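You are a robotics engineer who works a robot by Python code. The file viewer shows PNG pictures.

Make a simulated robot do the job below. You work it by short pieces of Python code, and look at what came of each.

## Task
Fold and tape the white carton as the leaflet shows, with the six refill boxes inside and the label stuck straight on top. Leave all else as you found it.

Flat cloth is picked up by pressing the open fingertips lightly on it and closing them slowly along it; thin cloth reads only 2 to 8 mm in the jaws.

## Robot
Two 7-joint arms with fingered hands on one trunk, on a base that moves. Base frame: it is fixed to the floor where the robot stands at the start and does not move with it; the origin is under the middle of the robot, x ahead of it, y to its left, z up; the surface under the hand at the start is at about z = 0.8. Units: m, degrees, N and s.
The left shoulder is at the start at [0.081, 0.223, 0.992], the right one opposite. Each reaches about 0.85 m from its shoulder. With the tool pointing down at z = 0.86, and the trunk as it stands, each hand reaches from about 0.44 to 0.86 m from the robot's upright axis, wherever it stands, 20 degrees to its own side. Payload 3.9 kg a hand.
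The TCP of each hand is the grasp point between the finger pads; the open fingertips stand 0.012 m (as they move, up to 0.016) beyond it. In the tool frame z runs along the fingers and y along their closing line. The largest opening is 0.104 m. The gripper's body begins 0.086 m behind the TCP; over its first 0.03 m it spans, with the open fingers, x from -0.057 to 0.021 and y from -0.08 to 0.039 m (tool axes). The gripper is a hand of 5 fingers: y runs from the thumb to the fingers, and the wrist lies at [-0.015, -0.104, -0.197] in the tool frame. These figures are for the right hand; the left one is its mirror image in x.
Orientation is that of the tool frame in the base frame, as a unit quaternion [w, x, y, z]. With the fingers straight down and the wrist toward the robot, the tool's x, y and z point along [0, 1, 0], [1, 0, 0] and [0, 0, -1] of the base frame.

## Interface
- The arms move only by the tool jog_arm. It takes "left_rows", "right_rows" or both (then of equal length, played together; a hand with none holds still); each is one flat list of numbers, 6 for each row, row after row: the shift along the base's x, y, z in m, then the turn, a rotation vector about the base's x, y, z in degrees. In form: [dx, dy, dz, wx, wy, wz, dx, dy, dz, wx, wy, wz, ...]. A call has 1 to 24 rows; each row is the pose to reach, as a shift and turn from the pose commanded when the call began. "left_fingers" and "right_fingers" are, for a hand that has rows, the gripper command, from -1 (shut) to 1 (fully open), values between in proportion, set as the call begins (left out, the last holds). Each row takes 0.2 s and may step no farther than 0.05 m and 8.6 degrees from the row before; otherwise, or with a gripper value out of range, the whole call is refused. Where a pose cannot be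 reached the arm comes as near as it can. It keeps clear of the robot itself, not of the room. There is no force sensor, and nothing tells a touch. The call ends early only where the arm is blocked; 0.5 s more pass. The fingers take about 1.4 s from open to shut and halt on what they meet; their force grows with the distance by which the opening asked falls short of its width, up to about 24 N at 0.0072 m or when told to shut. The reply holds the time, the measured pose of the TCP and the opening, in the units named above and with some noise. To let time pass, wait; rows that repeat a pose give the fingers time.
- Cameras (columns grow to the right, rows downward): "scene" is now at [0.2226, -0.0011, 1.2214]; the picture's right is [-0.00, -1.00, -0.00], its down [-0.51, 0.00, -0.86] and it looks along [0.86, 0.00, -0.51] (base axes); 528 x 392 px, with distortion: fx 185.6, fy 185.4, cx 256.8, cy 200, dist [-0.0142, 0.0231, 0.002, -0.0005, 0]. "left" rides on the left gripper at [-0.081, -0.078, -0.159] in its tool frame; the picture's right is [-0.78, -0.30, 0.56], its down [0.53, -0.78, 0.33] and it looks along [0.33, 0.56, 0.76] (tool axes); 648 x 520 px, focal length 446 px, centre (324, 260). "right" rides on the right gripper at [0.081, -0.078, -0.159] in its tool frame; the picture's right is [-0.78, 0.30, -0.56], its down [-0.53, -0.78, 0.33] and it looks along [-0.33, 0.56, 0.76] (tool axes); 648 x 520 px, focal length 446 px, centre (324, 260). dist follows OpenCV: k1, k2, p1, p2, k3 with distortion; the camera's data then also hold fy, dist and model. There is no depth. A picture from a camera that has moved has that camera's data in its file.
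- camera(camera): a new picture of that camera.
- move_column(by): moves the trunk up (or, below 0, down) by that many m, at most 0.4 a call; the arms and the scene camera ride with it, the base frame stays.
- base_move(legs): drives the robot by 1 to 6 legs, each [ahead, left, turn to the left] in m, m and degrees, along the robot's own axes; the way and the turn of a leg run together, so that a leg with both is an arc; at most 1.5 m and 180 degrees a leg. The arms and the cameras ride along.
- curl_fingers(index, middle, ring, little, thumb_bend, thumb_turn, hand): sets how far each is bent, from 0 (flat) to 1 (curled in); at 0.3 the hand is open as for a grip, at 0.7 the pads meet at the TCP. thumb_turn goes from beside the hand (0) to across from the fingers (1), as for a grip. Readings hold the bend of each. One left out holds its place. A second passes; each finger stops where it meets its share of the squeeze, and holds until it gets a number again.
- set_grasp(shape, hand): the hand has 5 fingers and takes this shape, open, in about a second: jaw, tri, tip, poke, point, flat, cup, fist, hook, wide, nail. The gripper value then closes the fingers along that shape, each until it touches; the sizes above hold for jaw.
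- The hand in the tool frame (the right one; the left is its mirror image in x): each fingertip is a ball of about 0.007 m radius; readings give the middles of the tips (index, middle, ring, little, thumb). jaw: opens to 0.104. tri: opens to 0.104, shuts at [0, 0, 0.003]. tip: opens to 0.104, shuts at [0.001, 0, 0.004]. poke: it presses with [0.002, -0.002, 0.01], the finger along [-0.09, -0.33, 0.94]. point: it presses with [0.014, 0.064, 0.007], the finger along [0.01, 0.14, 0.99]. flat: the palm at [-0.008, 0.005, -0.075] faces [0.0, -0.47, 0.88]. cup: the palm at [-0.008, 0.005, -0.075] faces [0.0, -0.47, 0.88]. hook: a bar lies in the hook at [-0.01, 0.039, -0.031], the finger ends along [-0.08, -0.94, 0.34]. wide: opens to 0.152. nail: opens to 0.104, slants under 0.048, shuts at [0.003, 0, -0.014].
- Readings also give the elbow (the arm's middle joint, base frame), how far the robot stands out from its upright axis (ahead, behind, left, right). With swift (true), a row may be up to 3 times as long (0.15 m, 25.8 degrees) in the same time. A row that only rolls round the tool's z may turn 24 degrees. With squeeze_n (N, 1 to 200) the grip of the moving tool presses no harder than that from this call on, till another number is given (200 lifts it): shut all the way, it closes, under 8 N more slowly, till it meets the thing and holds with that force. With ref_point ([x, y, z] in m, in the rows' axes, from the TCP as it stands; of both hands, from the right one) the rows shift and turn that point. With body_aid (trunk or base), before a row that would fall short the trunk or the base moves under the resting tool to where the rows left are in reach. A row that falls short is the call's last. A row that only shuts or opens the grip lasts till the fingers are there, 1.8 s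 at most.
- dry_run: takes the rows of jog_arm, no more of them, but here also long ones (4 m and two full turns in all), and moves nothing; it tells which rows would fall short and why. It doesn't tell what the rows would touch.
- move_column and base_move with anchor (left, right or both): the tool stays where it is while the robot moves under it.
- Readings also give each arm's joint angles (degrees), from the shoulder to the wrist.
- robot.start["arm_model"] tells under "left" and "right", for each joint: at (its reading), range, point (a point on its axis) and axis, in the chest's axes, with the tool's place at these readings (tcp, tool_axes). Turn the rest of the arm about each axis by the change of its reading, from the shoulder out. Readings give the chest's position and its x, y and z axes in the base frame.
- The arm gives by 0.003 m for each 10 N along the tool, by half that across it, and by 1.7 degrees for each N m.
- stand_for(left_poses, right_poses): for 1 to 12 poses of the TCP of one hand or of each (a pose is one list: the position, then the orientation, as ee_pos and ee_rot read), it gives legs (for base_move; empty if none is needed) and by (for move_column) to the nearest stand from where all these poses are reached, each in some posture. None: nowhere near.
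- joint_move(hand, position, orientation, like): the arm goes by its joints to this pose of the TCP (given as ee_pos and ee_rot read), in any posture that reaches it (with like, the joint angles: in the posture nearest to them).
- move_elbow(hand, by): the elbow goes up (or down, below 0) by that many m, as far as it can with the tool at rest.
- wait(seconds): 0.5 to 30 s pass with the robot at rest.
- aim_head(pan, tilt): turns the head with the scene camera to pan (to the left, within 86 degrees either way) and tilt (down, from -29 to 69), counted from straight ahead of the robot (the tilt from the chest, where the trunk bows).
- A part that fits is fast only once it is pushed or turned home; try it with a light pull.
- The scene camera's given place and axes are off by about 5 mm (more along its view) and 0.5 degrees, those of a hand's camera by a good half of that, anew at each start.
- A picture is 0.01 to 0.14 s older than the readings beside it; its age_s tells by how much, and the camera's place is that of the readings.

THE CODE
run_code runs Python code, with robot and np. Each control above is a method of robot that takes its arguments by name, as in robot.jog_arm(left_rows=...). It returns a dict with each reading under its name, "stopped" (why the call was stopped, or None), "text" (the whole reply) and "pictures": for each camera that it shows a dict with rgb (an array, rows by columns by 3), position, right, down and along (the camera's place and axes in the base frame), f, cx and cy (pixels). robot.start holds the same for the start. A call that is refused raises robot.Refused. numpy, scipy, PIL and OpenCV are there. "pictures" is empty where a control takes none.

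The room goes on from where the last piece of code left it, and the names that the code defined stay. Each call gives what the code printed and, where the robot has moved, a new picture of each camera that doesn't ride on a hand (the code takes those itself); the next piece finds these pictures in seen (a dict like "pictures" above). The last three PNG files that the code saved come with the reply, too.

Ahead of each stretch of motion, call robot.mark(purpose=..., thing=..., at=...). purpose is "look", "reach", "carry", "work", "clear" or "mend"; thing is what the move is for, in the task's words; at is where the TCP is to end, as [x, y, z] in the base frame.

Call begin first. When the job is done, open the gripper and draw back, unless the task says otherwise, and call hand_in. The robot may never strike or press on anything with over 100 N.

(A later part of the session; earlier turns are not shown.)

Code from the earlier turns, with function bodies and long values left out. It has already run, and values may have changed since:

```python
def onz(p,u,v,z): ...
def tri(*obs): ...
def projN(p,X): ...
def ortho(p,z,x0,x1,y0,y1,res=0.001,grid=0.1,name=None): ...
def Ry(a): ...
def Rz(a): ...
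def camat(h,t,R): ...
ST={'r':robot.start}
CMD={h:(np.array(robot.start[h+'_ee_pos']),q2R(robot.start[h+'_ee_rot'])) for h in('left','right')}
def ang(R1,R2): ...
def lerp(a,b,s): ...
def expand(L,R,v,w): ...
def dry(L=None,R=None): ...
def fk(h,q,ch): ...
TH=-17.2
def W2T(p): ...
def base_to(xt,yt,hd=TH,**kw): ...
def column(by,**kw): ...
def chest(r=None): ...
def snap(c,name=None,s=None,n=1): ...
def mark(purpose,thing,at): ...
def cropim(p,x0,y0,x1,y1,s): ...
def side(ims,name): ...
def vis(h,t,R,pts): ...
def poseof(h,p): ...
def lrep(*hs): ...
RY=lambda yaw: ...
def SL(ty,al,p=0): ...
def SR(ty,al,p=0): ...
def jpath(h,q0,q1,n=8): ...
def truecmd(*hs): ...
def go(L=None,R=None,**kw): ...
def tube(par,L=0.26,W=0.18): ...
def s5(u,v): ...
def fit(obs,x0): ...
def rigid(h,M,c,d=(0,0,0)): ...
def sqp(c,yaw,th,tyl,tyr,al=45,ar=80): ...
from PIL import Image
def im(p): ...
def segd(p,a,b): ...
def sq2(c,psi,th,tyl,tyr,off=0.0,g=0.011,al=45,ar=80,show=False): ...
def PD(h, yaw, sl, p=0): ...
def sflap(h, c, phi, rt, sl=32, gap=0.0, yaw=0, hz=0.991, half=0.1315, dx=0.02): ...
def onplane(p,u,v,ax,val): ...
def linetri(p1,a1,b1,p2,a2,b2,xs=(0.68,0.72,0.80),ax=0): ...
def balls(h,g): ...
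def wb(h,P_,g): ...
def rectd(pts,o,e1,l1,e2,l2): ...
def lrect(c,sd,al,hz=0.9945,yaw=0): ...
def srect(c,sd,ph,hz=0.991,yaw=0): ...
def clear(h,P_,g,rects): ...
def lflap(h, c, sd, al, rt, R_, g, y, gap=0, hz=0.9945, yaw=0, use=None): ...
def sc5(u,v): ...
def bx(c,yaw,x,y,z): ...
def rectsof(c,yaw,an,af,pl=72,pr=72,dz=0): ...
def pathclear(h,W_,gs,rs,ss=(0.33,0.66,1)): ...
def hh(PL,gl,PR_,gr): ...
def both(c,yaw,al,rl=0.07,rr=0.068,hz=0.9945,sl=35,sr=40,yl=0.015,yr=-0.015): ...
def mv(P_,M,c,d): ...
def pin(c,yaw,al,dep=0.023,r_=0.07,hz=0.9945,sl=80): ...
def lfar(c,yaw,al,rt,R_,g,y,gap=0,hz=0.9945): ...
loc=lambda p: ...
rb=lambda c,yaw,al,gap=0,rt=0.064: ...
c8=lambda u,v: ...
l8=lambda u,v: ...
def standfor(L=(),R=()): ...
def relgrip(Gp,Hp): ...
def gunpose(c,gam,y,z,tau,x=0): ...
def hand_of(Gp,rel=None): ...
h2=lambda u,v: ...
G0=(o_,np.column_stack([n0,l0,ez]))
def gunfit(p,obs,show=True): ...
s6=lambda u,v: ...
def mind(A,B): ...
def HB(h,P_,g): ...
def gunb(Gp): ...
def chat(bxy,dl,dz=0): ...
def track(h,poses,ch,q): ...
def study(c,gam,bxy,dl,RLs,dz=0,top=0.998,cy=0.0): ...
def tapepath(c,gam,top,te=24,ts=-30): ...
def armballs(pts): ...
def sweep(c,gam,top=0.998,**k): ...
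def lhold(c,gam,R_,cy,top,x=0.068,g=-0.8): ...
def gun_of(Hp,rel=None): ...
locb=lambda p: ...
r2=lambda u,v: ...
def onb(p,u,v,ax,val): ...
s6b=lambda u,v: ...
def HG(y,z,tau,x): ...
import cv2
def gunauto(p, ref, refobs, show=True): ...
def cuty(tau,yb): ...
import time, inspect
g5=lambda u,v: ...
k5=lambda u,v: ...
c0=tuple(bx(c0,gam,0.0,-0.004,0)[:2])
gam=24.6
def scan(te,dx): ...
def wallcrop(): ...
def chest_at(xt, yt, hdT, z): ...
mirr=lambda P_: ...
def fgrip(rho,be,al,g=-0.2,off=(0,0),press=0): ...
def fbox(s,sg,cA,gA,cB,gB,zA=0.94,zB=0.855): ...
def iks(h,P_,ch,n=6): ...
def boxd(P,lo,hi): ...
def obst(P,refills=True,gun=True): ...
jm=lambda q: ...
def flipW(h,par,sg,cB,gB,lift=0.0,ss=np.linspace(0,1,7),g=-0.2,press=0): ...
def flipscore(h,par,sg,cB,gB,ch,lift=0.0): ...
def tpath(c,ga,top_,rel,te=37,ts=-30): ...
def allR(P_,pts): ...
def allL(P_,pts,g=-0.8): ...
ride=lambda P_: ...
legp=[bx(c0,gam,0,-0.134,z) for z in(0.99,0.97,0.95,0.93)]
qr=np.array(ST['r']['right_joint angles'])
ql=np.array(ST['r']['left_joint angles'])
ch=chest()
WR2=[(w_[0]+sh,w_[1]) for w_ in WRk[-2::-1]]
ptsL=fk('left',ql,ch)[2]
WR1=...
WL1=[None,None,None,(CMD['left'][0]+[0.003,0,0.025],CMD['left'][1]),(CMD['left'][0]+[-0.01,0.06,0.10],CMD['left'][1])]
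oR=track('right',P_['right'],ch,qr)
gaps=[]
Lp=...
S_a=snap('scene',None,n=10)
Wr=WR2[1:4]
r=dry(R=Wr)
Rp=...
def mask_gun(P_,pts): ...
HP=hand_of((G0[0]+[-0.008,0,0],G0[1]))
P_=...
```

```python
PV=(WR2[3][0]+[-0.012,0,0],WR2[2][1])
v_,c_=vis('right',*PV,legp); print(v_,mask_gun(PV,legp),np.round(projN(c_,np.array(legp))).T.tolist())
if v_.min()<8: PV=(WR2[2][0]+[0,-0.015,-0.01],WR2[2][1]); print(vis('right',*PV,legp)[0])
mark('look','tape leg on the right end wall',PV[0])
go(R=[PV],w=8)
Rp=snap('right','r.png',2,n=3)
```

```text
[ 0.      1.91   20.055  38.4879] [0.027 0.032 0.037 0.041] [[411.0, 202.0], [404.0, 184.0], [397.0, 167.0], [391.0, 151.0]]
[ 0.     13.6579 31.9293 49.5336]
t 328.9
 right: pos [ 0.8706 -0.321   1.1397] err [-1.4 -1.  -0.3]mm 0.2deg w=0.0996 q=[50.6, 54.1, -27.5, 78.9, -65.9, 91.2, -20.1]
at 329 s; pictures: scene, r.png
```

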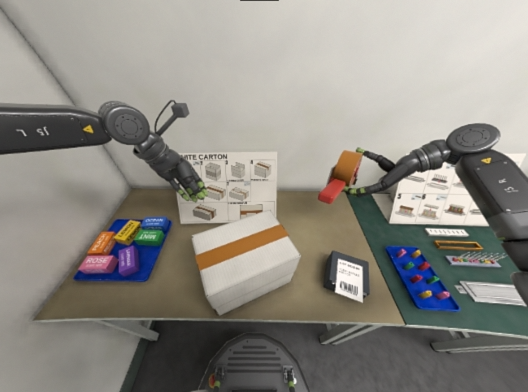

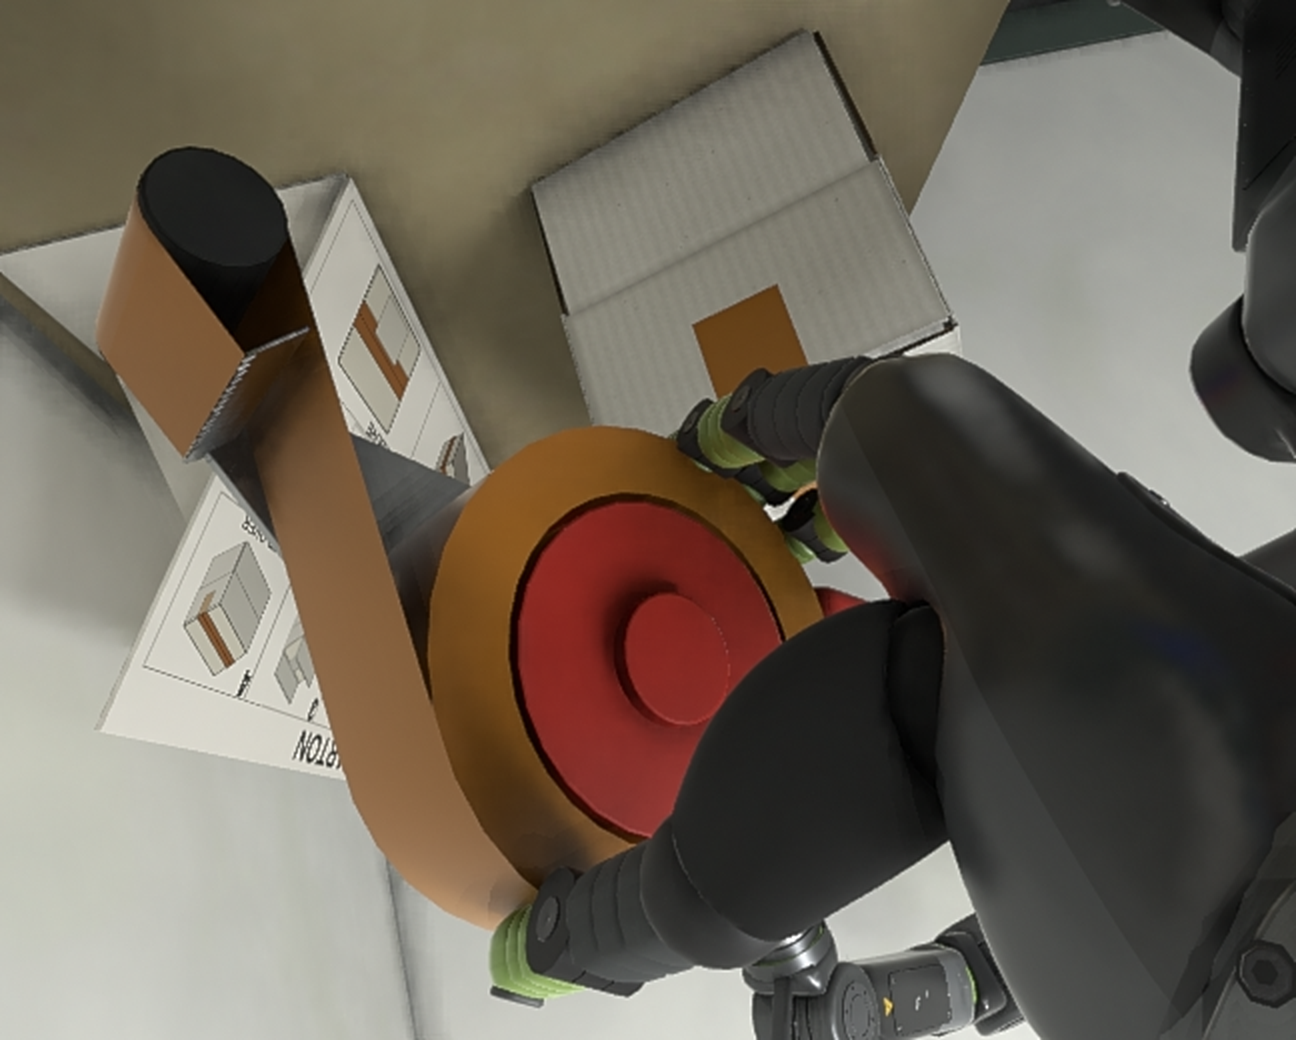

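```python
R_w=Rp
for nm,uv in {'crease far':(566,316),'crease near':(879,159),'flap far':(533,186),'flap near':(808,31),'long flap near':(820,32),'top near':(955,322),'tape far':(693,325),'tape near':(777,286),'tape top near':(808,366)}.items():
    print(nm,onb(Rp,uv[0]/2-.25,uv[1]/2-.25,1,-0.1335),locb(onz(Rp,uv[0]/2-.25,uv[1]/2-.25,0.8)) if 'flap' in nm else '')
Wr=WR2[3:]+[(HP[0]+[0,0,0.088+0.03],HP[1])]
Wl=[(np.array([0.70,0.22,1.13]),CMD['left'][1])]
r=dry(R=Wr)
if 'fall short' not in r['text']:
    mark('carry','tape gun back to its place',HP[0])
    go(R=Wr,v=0.04,w=8)
    Rp=snap('right','r.png',2,n=2); side([cropim(Rp,40,70,170,265,5),cropim(Rp,280,270,400,390,5)],'c2.png')
```

```text
crease far [ 0.0958 -0.1335  0.892 ] 
crease near [-0.0852 -0.1335  0.8905] 
flap far [ 0.0937 -0.1335  0.8009] [ 0.094  -0.1325  0.8   ]
flap near [-0.0793 -0.1335  0.798 ] [-0.0792 -0.1357  0.8   ]
long flap near [-0.0846 -0.1335  0.8025] [-0.0849 -0.1308  0.8   ]
top near [-0.086  -0.1335  0.9886] 
tape far [ 0.0301 -0.1335  0.9314] 
tape near [-0.0168 -0.1335  0.9315] 
tape top near [-0.017  -0.1335  0.9792] 
every row is in reach
right fingertips at the last pose, as now bent (base frame): [[0.827, -0.672, 0.961], [0.812, -0.665, 0.957], [0.796, -0.656, 0.96], [0.781, -0.654, 0.983], [0.855, -0.558, 0.957]]
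t 333.0
 right: pos [ 0.9824 -0.3343  0.9596] err [ 0.3  1.7 -0.8]mm 0.3deg w=0.0997 q=[77.7, 12.4, -81.6, 32.3, -137.0, 96.6, -70.1]
at 333 s; pictures: scene, r.png, c2.png
```

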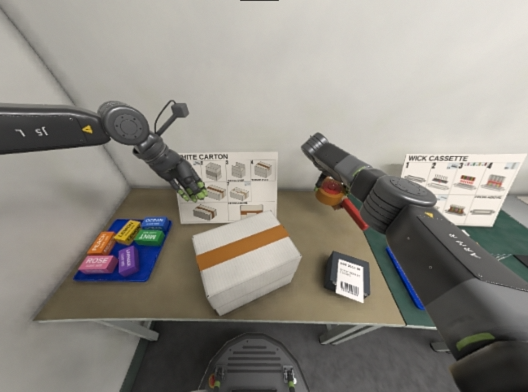

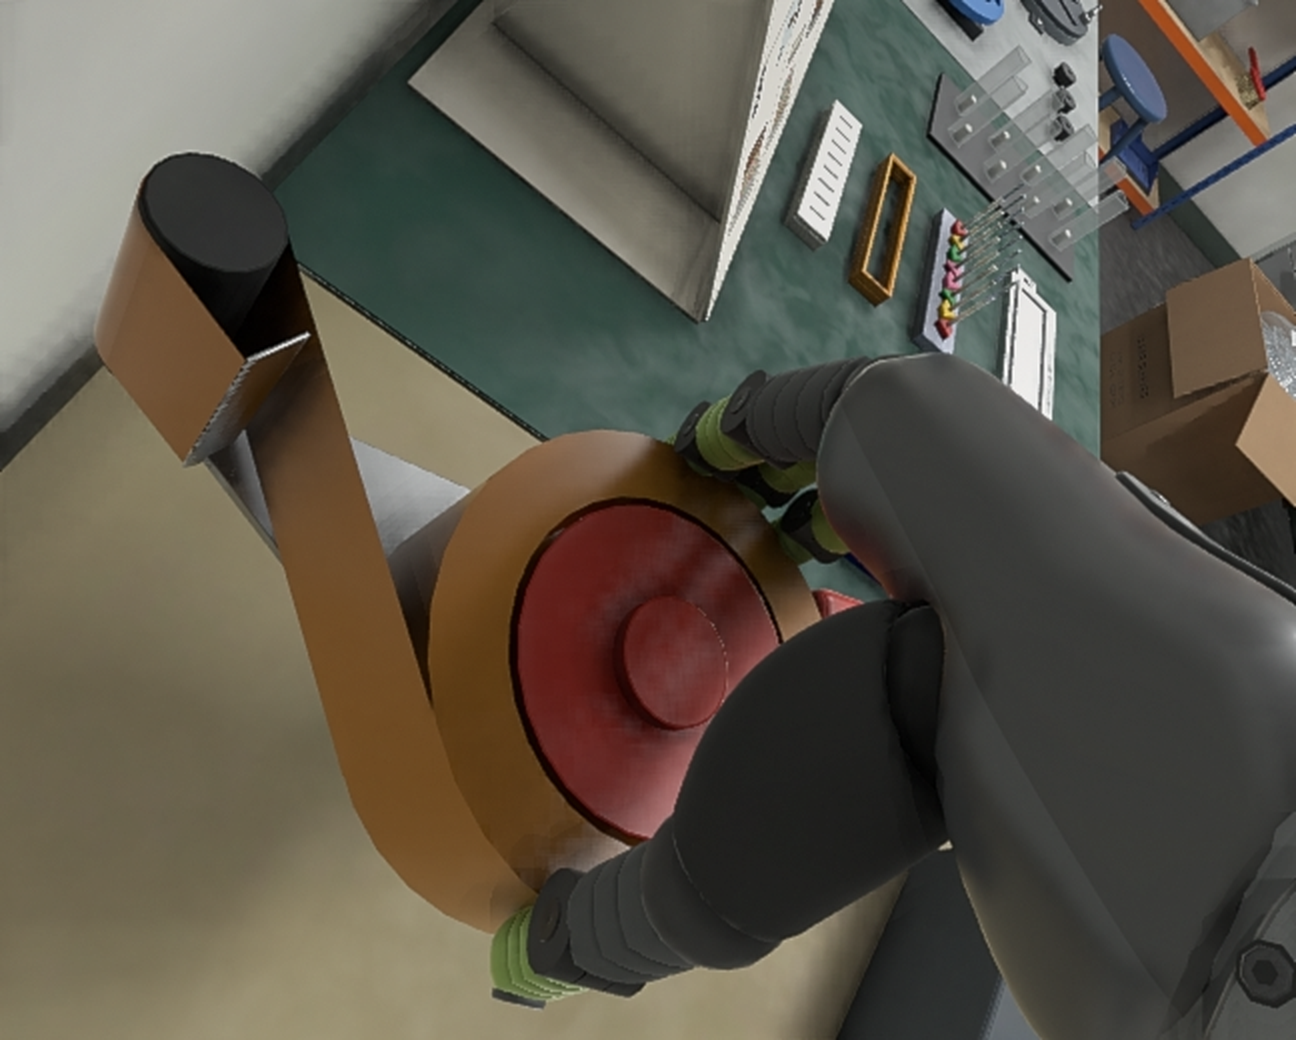

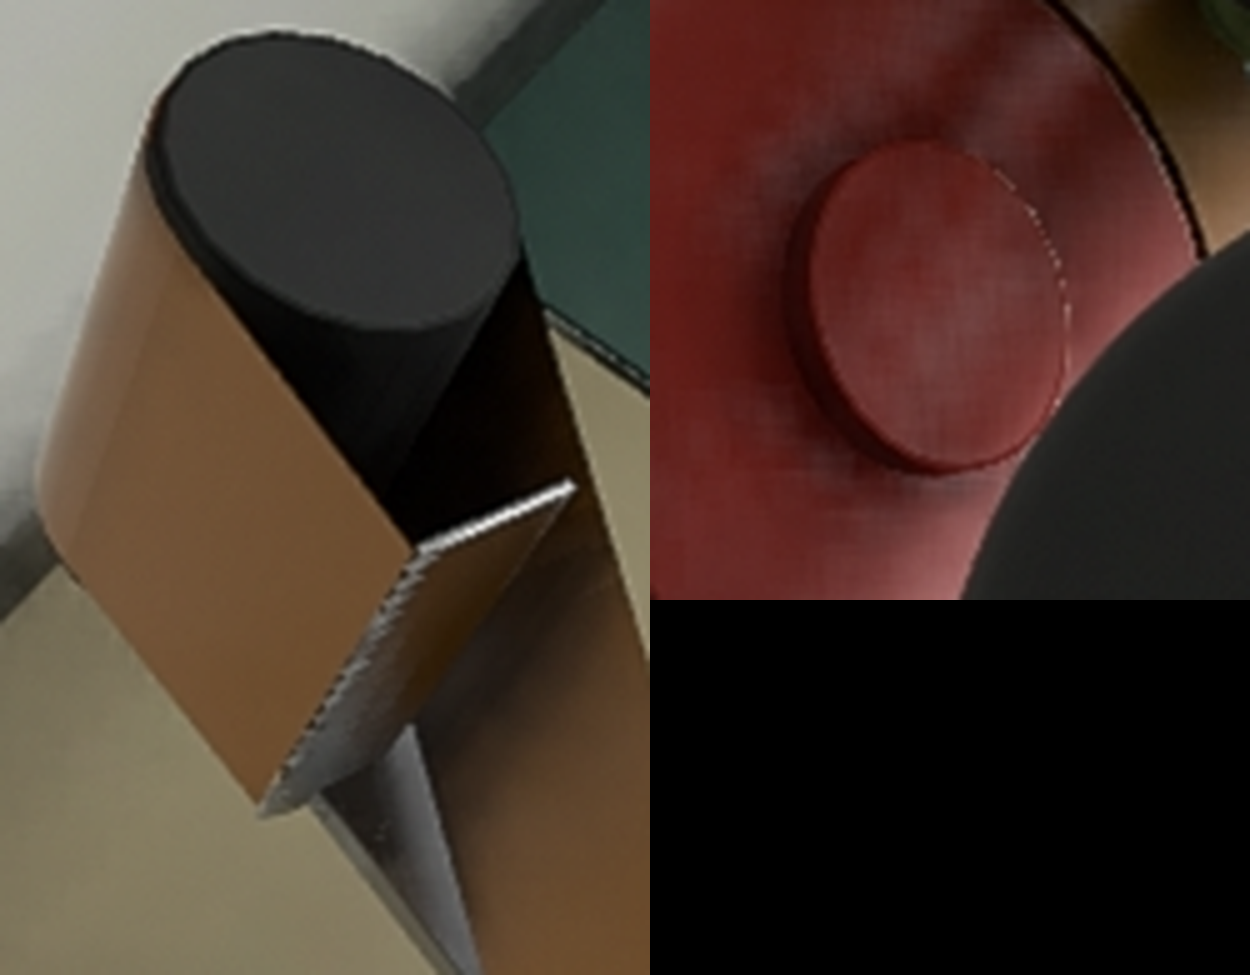

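```python
Gn,REL=gunfit(Rp,{'roller':g5(338,181),'btip':g5(414,550),'bbot':g5(259,817),'broot':g5(572,485),'knob':k5(938,301)})
print(Gn[0],Gn[1].round(3),'lowest',(gunb(Gn)[:,2]-gunb(Gn)[:,3]).round(3))
lb=HB('left',(CMD['left'][0]-[0,0,0.09],CMD['left'][1]),-0.8); lb=np.column_stack([np.array([locb(p) for p in lb[:,:3]]),lb[:,3]]); print('left to box',boxd(lb,(-0.093,-0.135,0.8),(0.097,0.135,0.995)))
mark('carry','tape gun back to its place',HP[0])
column(-0.088); truecmd()
print(CMD['right'][0],CMD['left'][0])
HP=hand_of((G0[0]+[-0.008,0,0],G0[1])); print(HP[0],ang(HP[1],CMD['right'][1]))
dry(R=[HP]); dry(R=[(HP[0],CMD['right'][1])])
```

```text
gun shift mm [ 4.6  2.4 -5.7] turn deg (n,l,a) [ -4.8 -17.4   0.6] res [ 0.4  0.5 -0.  -0.8 -0.3 -0.6 -0.6  0.9  0.6  0. ]
[ 1.1014 -0.36    0.9483] [[ 0.981 -0.189 -0.048]
 [-0.189 -0.982 -0.006]
 [ 0.046 -0.015  0.999]] lowest [0.919 0.918 0.917 0.915 0.914 0.913 0.91  0.909 0.908 0.907 0.907 0.908 0.909 0.91  0.916 0.936 0.956 0.911]
left to box 0.028111821371156434
chest [ 0.3297 -0.0414  1.1752] [0.9575, -0.2856, -0.0407] [-0.291, 0.101] None
left cmd shift [ 2.  -0.9 -0.4] 4
right cmd shift [ 0.7 -1.5 -0.6] 5
[ 0.9812 -0.3364  0.8727] [0.7834 0.1054 1.0268]
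[ 0.9823 -0.3355  0.8443] 3.099886819056065
every row is in reach
right fingertips at the last pose, as now bent (base frame): [[0.829, -0.672, 0.845], [0.812, -0.665, 0.842], [0.798, -0.656, 0.846], [0.783, -0.654, 0.869], [0.855, -0.557, 0.841]]
every row is in reach
right fingertips at the last pose, as now bent (base frame): [[0.829, -0.671, 0.845], [0.812, -0.664, 0.841], [0.798, -0.656, 0.844], [0.782, -0.654, 0.867], [0.855, -0.557, 0.841]]
at 335 s; pictures: scene
```

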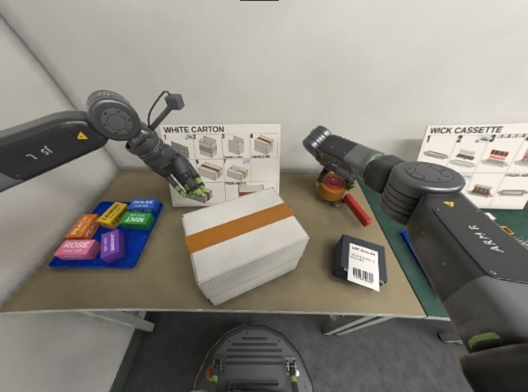

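```python
go(R=[(HP[0]+[0,0,0.006],HP[1]),(HP[0]-[0,0,0.0005],HP[1])],v=[0.015,0.004])
lrep('right'); Ra=snap('right',None)
mark('clear','tape gun',HP[0]+[-0.02,0,0.08])
go(R=[CMD['right']],rf=0.75)
print(ST['r']['right_fingertips'],ST['r']['right_grip_width'])
Rp=snap('right','r.png',2,n=2)
```

```text
t 336.6
 right: pos [ 0.9817 -0.3346  0.8437] err [-0.6  1.  -0.1]mm 0.2deg w=0.1004 q=[81.4, 10.6, -97.4, 28.7, -122.6, 92.4, -69.3]
 live right [ 0.983  -0.3343  0.844 ] err [0.7 1.2 0.2] 0.33 bend [0.31, 0.3, 0.33, 0.31, 0.39, 0.97] 
   tips [[0.9903, -0.3933, 0.8446], [0.973, -0.3924, 0.8415], [0.9832, -0.277, 0.8398]]
t 338.1
 right: pos [ 0.9818 -0.334   0.8444] err [-0.5  1.5  0.6]mm 0.3deg w=0.1347 q=[81.4, 10.3, -97.4, 28.2, -122.6, 92.4, -69.5]
[[0.0058, 0.0736, -0.0066], [-0.0109, 0.0741, -0.0052], [-0.0273, 0.0742, -0.0092], [-0.0433, 0.0712, -0.0302], [-0.0002, -0.0739, -0.0074]] 0.1347
at 338 s; pictures: scene, r.png
```

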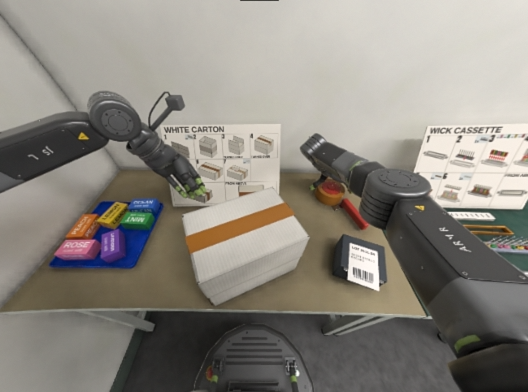

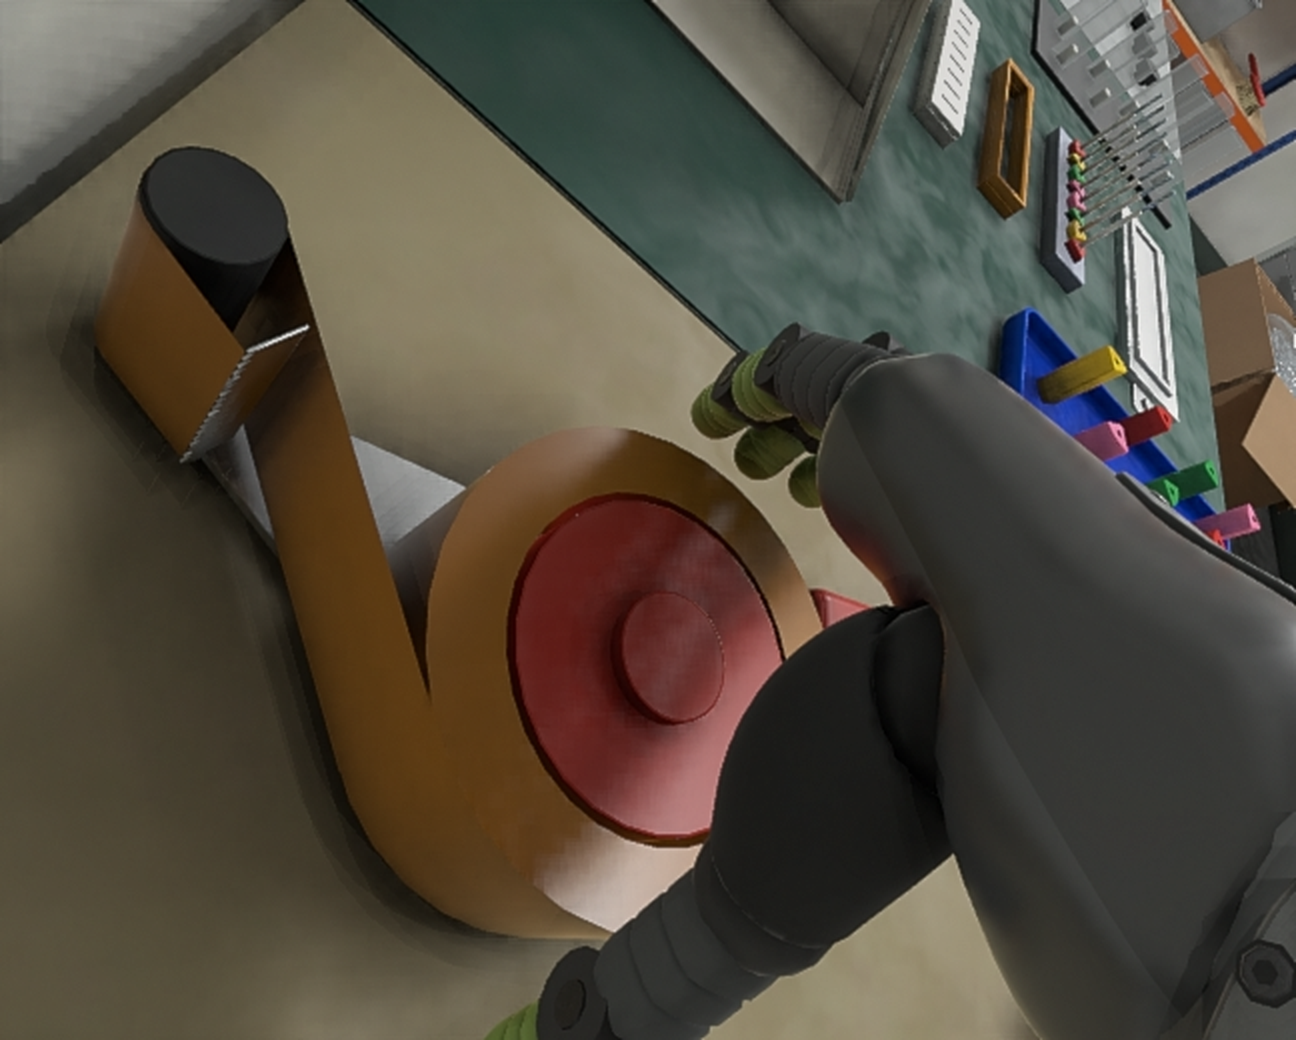

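```python
R_home=Rp; HPd=CMD['right']
G1=gun_of(poseof('right',Rp)); print(G1[0],G1[1].round(3))
S_b=snap('scene',None,n=10)
side([cropim(S_a,65,215,175,310,7),cropim(S_b,45,190,170,280,7)],'c1.png')
print(S_a['position'],S_b['position'])
```

```text
[ 1.1001 -0.3599  0.8276] [[ 0.983 -0.183 -0.   ]
 [-0.183 -0.983  0.006]
 [ 0.001  0.006  1.   ]]
[0.3328 0.085  1.4745] [ 0.4409 -0.0408  1.3819]
at 338 s; pictures: c1.png
```

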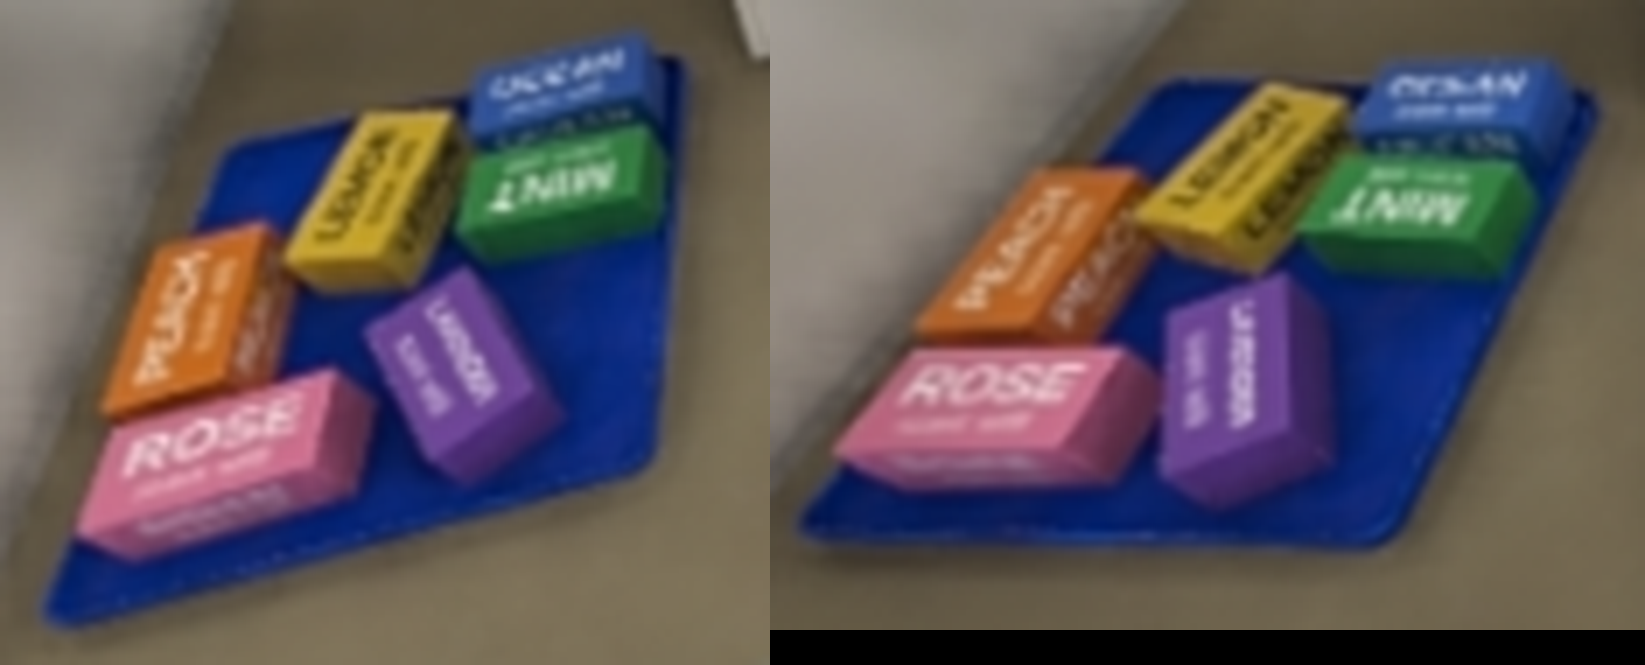

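```python
a7=lambda u,v:(65+u/7-0.43,215+v/7-0.43); b7=lambda u,v:(45+(u-770)/7-0.43,190+v/7-0.43)
C={'ROSE':[((118,424),(905,349)),((335,368),(1120,345)),((315,470),(1055,455)),((77,535),(835,452))],
'PEACH':[((158,243),(1027,172)),((263,222),(1112,168)),((222,385),(1020,334)),((102,415),(915,330))],
'LAV':[((365,322),(1168,312)),((467,266),(1283,272)),((538,400),(1290,432)),((428,460),(1160,468))],
'LEMON':[((360,110),(1270,84)),((447,110),(1343,97)),((385,268),(1222,240)),((285,260),(1135,218))],
'MINT':[((470,157),(1340,157)),((645,126),(1515,160)),((645,200),(1480,235)),((457,232),(1293,228))],
'OCEAN':[((482,68),(1390,62)),((642,33),(1550,58)),((640,98),(1520,125)),((470,133),(1352,128))]}
RF={}
for k,v in C.items():
    P=np.array([tri((S_a,*a7(*a)),(S_b,*b7(*b)))[0] for a,b in v]); zt=0.848
    Q=np.array([(onz(S_a,*a7(*a),zt)+onz(S_b,*b7(*b),zt))/2 for a,b in v])
    e=np.linalg.norm(Q-np.roll(Q,-1,0),axis=1); d=(Q[1]-Q[0]+Q[2]-Q[3]) if e[0]>e[1] else (Q[0]-Q[3]+Q[1]-Q[2])
    RF[k]=(Q.mean(0),np.degrees(np.arctan2(d[1],d[0])))
    print(k,P[:,2].round(3),Q.mean(0).round(3),e.round(3),round(RF[k][1]))
print([onz(S_b,*b7(*p),0.815).round(3) for p in((795,540),(1385,550),(1603,95),(1155,78))])
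im_=ortho(S_a,0.848,0.62,1.0,0.28,0.66,0.0005,0.05,'c1.png')
```

```text
ROSE [0.872 0.861 0.858 0.854] [0.72  0.529 0.848] [0.092 0.053 0.091 0.051] -90
PEACH [0.872 0.883 0.86  0.855] [0.801 0.563 0.848] [0.044 0.096 0.048 0.094] 6
LAV [0.861 0.861 0.85  0.854] [0.734 0.432 0.848] [0.048 0.097 0.049 0.091] 28
LEMON [0.853 0.854 0.847 0.856] [0.857 0.489 0.848] [0.047 0.097 0.053 0.093] -10
MINT [0.857 0.851 0.853 0.857] [0.832 0.394 0.848] [0.092 0.049 0.095 0.047] -93
OCEAN [0.858 0.858 0.856 0.855] [0.901 0.399 0.848] [0.088 0.05  0.089 0.048] -89
[array([0.67 , 0.597, 0.815]), array([0.663, 0.344, 0.815]), array([0.927, 0.341, 0.815]), array([0.938, 0.604, 0.815])]
at 338 s; pictures: c1.png
```

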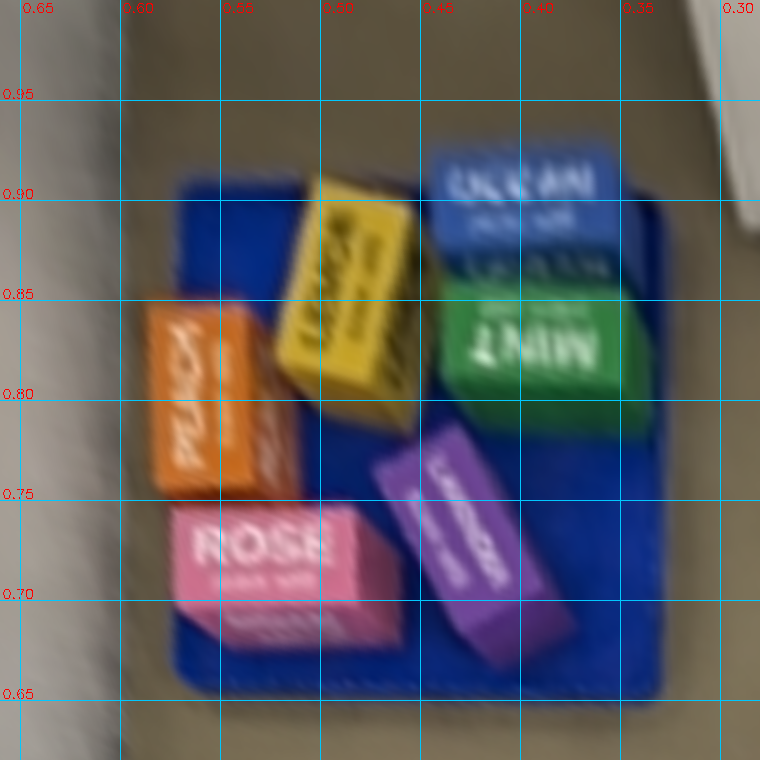

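```python
c0=tuple(bx(c0,gam,0.003,0,0)[:2]); print(c0)
def chest_at(xt,yt,hdT,z):
    bow=np.interp(z,[1.0,1.176,1.265],[6,2.3,0])
    return (np.array([xt,yt,z])+Rz(hdT)@[-0.0275+0.004*bow,-0.001,0],Rz(hdT)@Ry(bow))
print(chest_at(0.3481,-0.0424,0.5,1.1752),chest())
t0=time.time()
for bp in((0.31,0.02,0,1.176),(0.31,0.0,10,1.176),(0.29,0.03,5,1.176),(0.31,0.0,10,1.23)):
  ch_=chest_at(*bp)
  for cB,gB in(((0.705,0.07),12),((0.70,0.05),18)):
    out=[]
    for rho in(110,125,140):
        for be in(-35,-25):
            for lift in(0.0,):
                b=flipscore('left',(rho,be,0,0,-0.012),-1,cB,gB,ch_,lift)
                if b: out.append((b,(rho,be,lift)))
    out.sort(key=lambda k:-k[0][0]); print(bp,cB,gB); [print('   ',[float(x) for x in o[0][:4]],o[0][4],o[1]) for o in out[:2]]
  for k,yw_,lean in(('OCEAN',0,20),('MINT',0,0),('ROSE',0,-10),('PEACH',96,0),('LEMON',80,0),('LAV',118,0)):
    P_=(RF[k][0]+[-0.006,-0.006,-0.008],RY(yw_)@Ry(lean)); qs=iks('left',P_,ch_,4)
    print('  ',k,[(q.round().astype(int).tolist(),fk('left',q,ch_)[2][3].round(2).tolist()) for q in qs[:2]])
print(time.time()-t0)
```

```text
(np.float64(0.7016558632199144), np.float64(-0.006150508973018184))
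(array([ 0.3299, -0.0436,  1.1752]), array([[ 0.9991, -0.0087,  0.0404],
       [ 0.0087,  1.    ,  0.0004],
       [-0.0404,  0.    ,  0.9992]])) (array([ 0.3297, -0.0424,  1.1763]), array([[ 0.9992, -0.0103,  0.0403],
       [ 0.0102,  1.    ,  0.0011],
       [-0.0403, -0.0007,  0.9992]]))
(0.31, 0.02, 0, 1.176) (0.705, 0.07) 12
    [0.01, 0.025, 0.011, 5.0] [[31, 53, -47, 97, -46, 79, -65], [39, 76, -58, 130, -112, 38, -75], [-22, 51, -21, 112, -142, -36, -155]] (125, -35, 0.0)
    [0.004, 0.024, 0.004, 10.0] [[26, 55, -46, 100, -40, 74, -53], [32, 76, -53, 126, -95, 35, -77], [-14, 62, -32, 112, -133, -35, -142]] (140, -25, 0.0)
(0.31, 0.02, 0, 1.176) (0.7, 0.05) 18
    [0.01, 0.026, 0.011, 5.0] [[26, 55, -46, 100, -40, 74, -53], [31, 76, -54, 130, -106, 33, -65], [-26, 48, -19, 118, -137, -27, -149]] (140, -25, 0.0)
    [0.007, 0.02, 0.008, 4.0] [[45, 64, -70, 106, -37, 61, -66], [29, 78, -57, 136, -138, 28, -48], [-20, 50, -28, 111, -142, -42, -155]] (125, -25, 0.0)
   OCEAN [([37, 32, -22, 85, 14, -76, 8], [0.51, 0.41, 0.95]), ([85, 51, -106, 85, -137, 54, -129], [0.55, 0.48, 1.14])]
   MINT [([25, 47, -18, 98, 40, -69, 19], [0.44, 0.48, 0.97]), ([24, 16, 14, 98, -161, 86, 169], [0.46, 0.34, 0.89])]
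   ROSE [([-33, 83, 15, 95, 93, -33, 0], [0.32, 0.57, 1.13]), ([0, 43, 28, 95, -120, 77, 167], [0.34, 0.47, 0.94])]
   PEACH [([50, -2, 47, 75, -63, -82, 47], [0.58, 0.25, 0.96]), ([77, 59, -93, 75, -127, 89, -62], [0.51, 0.51, 1.13])]
   LEMON [([48, -6, 38, 74, -57, -81, 42], [0.58, 0.22, 0.96]), ([81, 51, -97, 74, -129, 85, -68], [0.55, 0.48, 1.13])]
   LAV [([38, -14, 32, 93, -70, -106, 69], [0.53, 0.17, 0.92]), ([85, 54, -105, 93, -109, 105, -21], [0.54, 0.5, 1.14])]
(0.31, 0.0, 10, 1.176) (0.705, 0.07) 12
    [0.025, 0.025, 0.036, 13.0] [[43, 43, -56, 87, -47, 87, -66], [54, 65, -70, 122, -102, 42, -87], [0, 55, -42, 106, -140, -36, -151]] (125, -35, 0.0)
    [0.024, 0.024, 0.032, 18.0] [[39, 45, -55, 90, -41, 82, -52], [48, 65, -64, 117, -88, 42, -86], [16, 62, -60, 105, -133, -36, -136]] (140, -25, 0.0)
(0.31, 0.0, 10, 1.176) (0.7, 0.05) 18
    [0.025, 0.026, 0.036, 12.0] [[39, 45, -55, 90, -41, 82, -52], [47, 66, -65, 122, -96, 40, -76], [-5, 54, -38, 113, -135, -27, -145]] (140, -25, 0.0)
    [0.02, 0.02, 0.038, 10.0] [[41, 48, -55, 96, -49, 77, -57], [40, 67, -62, 128, -118, 33, -70], [0, 53, -46, 106, -140, -42, -151]] (125, -25, 0.0)
   OCEAN [([48, 24, -33, 72, 16, -69, 6], [0.5, 0.38, 0.98]), ([87, 36, -108, 72, -131, 48, -137], [0.53, 0.45, 1.14])]
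   MINT [([41, 40, -33, 86, 43, -66, 14], [0.43, 0.45, 0.99]), ([33, 15, 1, 86, -159, 82, 169], [0.45, 0.34, 0.91])]
   ROSE [([33, 70, -38, 84, 87, -46, -6], [0.31, 0.54, 1.08]), ([19, 52, -2, 84, -112, 67, 168], [0.32, 0.49, 0.98])]
   PEACH [([56, -4, 41, 59, -65, -79, 54], [0.56, 0.26, 0.99]), ([82, 42, -98, 59, -125, 84, -69], [0.5, 0.47, 1.13])]
   LEMON [([54, -8, 32, 59, -57, -77, 48], [0.56, 0.23, 0.99]), ([83, 34, -101, 59, -126, 79, -75], [0.53, 0.44, 1.13])]
   LAV [([42, -16, 25, 81, -68, -105, 73], [0.52, 0.18, 0.94]), ([85, 40, -104, 81, -111, 103, -29], [0.51, 0.46, 1.14])]
(0.29, 0.03, 5, 1.176) (0.705, 0.07) 12
    [0.014, 0.025, 0.014, 11.0] [[41, 44, -54, 89, -47, 82, -64], [53, 66, -68, 124, -109, 42, -78], [-7, 49, -33, 108, -142, -32, -154]] (125, -35, 0.0)
    [0.007, 0.024, 0.007, 16.0] [[36, 46, -53, 92, -42, 77, -51], [46, 65, -63, 119, -95, 40, -78], [5, 59, -46, 108, -132, -31, -140]] (140, -25, 0.0)
(0.29, 0.03, 5, 1.176) (0.7, 0.05) 18
    [0.015, 0.02, 0.015, 9.0] [[39, 49, -54, 98, -50, 72, -55], [36, 66, -58, 129, -128, 36, -60], [-6, 48, -38, 107, -142, -38, -154]] (125, -25, 0.0)
    [0.015, 0.026, 0.015, 11.0] [[36, 46, -53, 92, -42, 77, -51], [45, 66, -64, 124, -104, 39, -67], [-12, 47, -29, 114, -137, -22, -148]] (140, -25, 0.0)
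   OCEAN [([46, 24, -28, 74, 12, -72, 7], [0.5, 0.4, 0.97]), ([86, 39, -108, 74, -133, 51, -133], [0.54, 0.47, 1.14])]
   MINT [([37, 39, -27, 89, 38, -69, 16], [0.43, 0.47, 0.97]), ([80, 56, -98, 89, -123, 42, -135], [0.46, 0.53, 1.13])]
   ROSE [([20, 73, -27, 90, 83, -44, 2], [0.31, 0.57, 1.08]), ([14, 40, 16, 90, -125, 78, 167], [0.34, 0.47, 0.93])]
   PEACH [([54, -4, 42, 64, -65, -81, 54], [0.56, 0.27, 0.98]), ([81, 46, -98, 64, -125, 87, -65], [0.5, 0.5, 1.13])]
   LEMON [([53, -8, 33, 62, -59, -79, 49], [0.56, 0.24, 0.98]), ([83, 38, -101, 62, -126, 82, -72], [0.54, 0.46, 1.13])]
   LAV [([41, -16, 26, 83, -69, -106, 75], [0.51, 0.19, 0.94]), ([87, 42, -107, 83, -107, 103, -24], [0.53, 0.48, 1.15])]
(0.31, 0.0, 10, 1.23) (0.705, 0.07) 12
    [0.025, 0.025, 0.037, 20.0] [[40, 39, -59, 78, -49, 88, -74], [47, 62, -71, 116, -106, 38, -91], [6, 52, -54, 94, -140, -45, -152]] (125, -35, 0.0)
    [0.024, 0.024, 0.034, 25.0] [[36, 41, -58, 81, -43, 84, -59], [41, 61, -65, 111, -89, 39, -93], [22, 57, -72, 94, -132, -44, -136]] (140, -25, 0.0)
(0.31, 0.0, 10, 1.23) (0.7, 0.05) 18
    [0.027, 0.033, 0.048, 13.0] [[40, 39, -59, 78, -49, 88, -74], [44, 62, -70, 120, -116, 38, -80], [-8, 44, -39, 101, -144, -38, -159]] (125, -35, 0.0)
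    [0.026, 0.026, 0.036, 20.0] [[36, 41, -58, 81, -43, 84, -59], [40, 62, -67, 115, -98, 35, -83], [2, 52, -51, 101, -135, -36, -145]] (140, -25, 0.0)
   OCEAN [([44, 21, -32, 64, 13, -61, 5], [0.49, 0.36, 1.02]), ([80, 32, -110, 64, -134, 42, -134], [0.53, 0.43, 1.17])]
   MINT [([37, 37, -34, 79, 41, -59, 11], [0.42, 0.44, 1.02]), ([29, 15, 0, 79, -158, 72, 168], [0.44, 0.33, 0.96])]
   ROSE [([31, 66, -43, 77, 88, -41, -12], [0.32, 0.53, 1.11]), ([19, 55, -16, 77, -105, 54, 166], [0.32, 0.5, 1.05])]
   PEACH [([53, -2, 42, 50, -65, -73, 61], [0.55, 0.27, 1.04]), ([75, 37, -99, 50, -125, 77, -69], [0.51, 0.45, 1.15])]
   LEMON [([52, -7, 35, 49, -60, -70, 54], [0.55, 0.24, 1.04]), ([77, 30, -102, 49, -126, 72, -75], [0.54, 0.41, 1.15])]
   LAV [([38, -15, 27, 74, -66, -99, 80], [0.5, 0.18, 0.99]), ([77, 37, -104, 74, -114, 98, -30], [0.51, 0.45, 1.16])]
25.54303765296936
at 338 s; pictures: none, as the robot has not moved
```

```python
bA=W2T([*ST['r']['robot x, y, heading'][:2],0]); hA=ST['r']['robot x, y, heading'][2]-TH
bB=np.array([0.31,0.0,0]); hB=10
ride=lambda P_:(bB+Rz(hB-hA)@(P_[0]-bA)+[0,0,0.045],Rz(hB-hA)@P_[1])
unride=lambda P_:(bA+Rz(hA-hB)@(P_[0]-bB-[0,0,0.045]),Rz(hA-hB)@P_[1])
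Rpre=(bx(c0,gam,0,-0.215,1.01),SR(gam-25,40))
Wr=[(HPd[0]+[-0.01,0,0.075],HPd[1]),(np.array([0.91,-0.335,0.965]),RY(-65)@Ry(-10)),unride(Rpre)]
print(Wr[-1][0],ang(Wr[1][1],Wr[2][1]))
o=track('right',Wr,chest(),np.array(ST['r']['right_joint angles']))
cur=CMD['right']
for P_,k in zip(Wr,o):
    print(k[0].round(),round(k[1],1),{a:round(float(b),3) for a,b in obst(np.vstack([HB('right',lerp(cur,P_,s),1) for s in(.5,1)])).items()}); cur=P_
r=dry(R=Wr)
if 'fall short' not in r['text']:
    mark('clear','tape gun',Wr[0][0])
    go(R=Wr[:1],v=0.03,quiet=True)
    mark('reach','carton, to turn it upright',Rpre[0])
    go(R=Wr[1:],rf=-1,v=0.04,w=8)
    column(0.045); base_to(0.31,0.0,TH+10); truecmd()
    print(CMD['left'][0],CMD['right'][0],ST['r']['right_fingertips'],ST['r']['right_bend'])
```

```text
[ 0.7892 -0.3206  0.965 ] 73.06115140022557
[  92.   16. -108.   43. -110.   97.  -66.] 0.0 {'table': 0.071, 'label': 0.15, 'wall': 0.796, 'tray': 0.565, 'gun': 0.017}
[ 105.   31. -115.   78. -107.   96.  -73.] 0.0 {'table': 0.132, 'label': 0.135, 'wall': 0.798, 'tray': 0.591, 'gun': 0.075}
[  73.   87.  -84.  120. -104.   27. -117.] 0.0 {'table': 0.14, 'label': 0.094, 'wall': 0.861, 'tray': 0.643, 'gun': 0.104}
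every row is in reach
right fingertips at the last pose, as now bent (base frame): [[0.725, -0.573, 0.974], [0.72, -0.584, 0.962], [0.713, -0.598, 0.954], [0.698, -0.619, 0.96], [0.592, -0.51, 0.97]]
t 343.2
 right: pos [ 0.7874 -0.3224  0.964 ] err [-1.8 -1.8 -1. ]mm 0.3deg w=0.0183 q=[81.1, 87.4, -92.2, 121.0, -105.7, 26.9, -115.6]
chest [ 0.3195 -0.0431  1.2234] [0.9582, -0.2858, -0.0129] [-0.336, 0.056] None
base T [ 0.3059 -0.0032  0.    ] -7.4 None
left cmd shift [ 1.4  0.  -0.9] 5
right cmd shift [-0.   0.1  0.4] 5
[0.7151 0.2163 1.0713] [ 0.7905 -0.2024  1.0104] [[0.0055, 0.0042, 0.0038], [-0.0119, 0.0014, 0.0028], [-0.0263, 0.0035, -0.0005], [-0.043, 0.041, -0.0119], [-0.0014, -0.0002, 0.0018]] [0.7, 0.72, 0.71, 0.45, 0.72, 1.0]
at 346 s; pictures: scene
```

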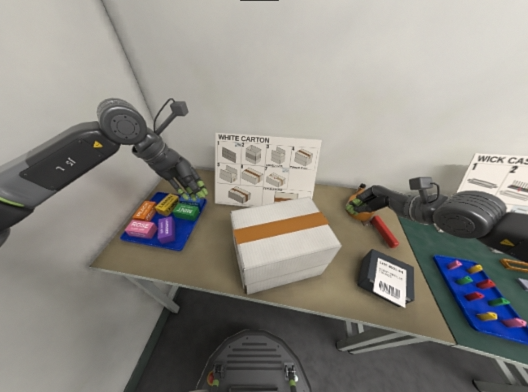

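```python
Lp=snap('left',None,n=2); Rp=snap('right',None,n=2); S=snap('scene',None,n=6)
def boxlines(c,ga,z0,z1,hx=0.093,hy=0.133):
    L_=[]
    for z in(z0,z1):
        q=[bx(c,ga,x,y,z) for x,y in((-hx,-hy),(hx,-hy),(hx,hy),(-hx,hy))]; L_+=[(q[i],q[(i+1)%4]) for i in range(4)]
    return L_+[(bx(c,ga,x,y,z0),bx(c,ga,x,y,z1)) for x in(-hx,hx) for y in(-hy,hy)]
def overlay(p,lines,s=2,col=(255,0,0),crop=None):
    im_=np.array(Image.fromarray(p['rgb']).resize((p['rgb'].shape[1]*s,p['rgb'].shape[0]*s),Image.LANCZOS))
    for a,b in lines:
        P=np.array([a+(b-a)*t for t in np.linspace(0,1,25)]); ok=(P-p['position'])@p['along']>0.03
        u,v=projN(p,P[ok]) if ok.any() else ([],[])
        for x,y in zip(u,v):
            if abs(x)<3000 and abs(y)<3000: cv2.circle(im_,(int((x+.5)*s),int((y+.5)*s)),1,col,-1)
    im_=Image.fromarray(im_)
    return im_.crop([k*s for k in crop]) if crop else im_
BL=boxlines(c0,gam,0.891,0.991)
overlay(Lp,BL).save('l.png'); overlay(Rp,BL).save('r.png'); overlay(S,BL,7,crop=(215,185,355,305)).save('s.png')
```

```text
at 346 s; pictures: l.png, r.png, s.png
```

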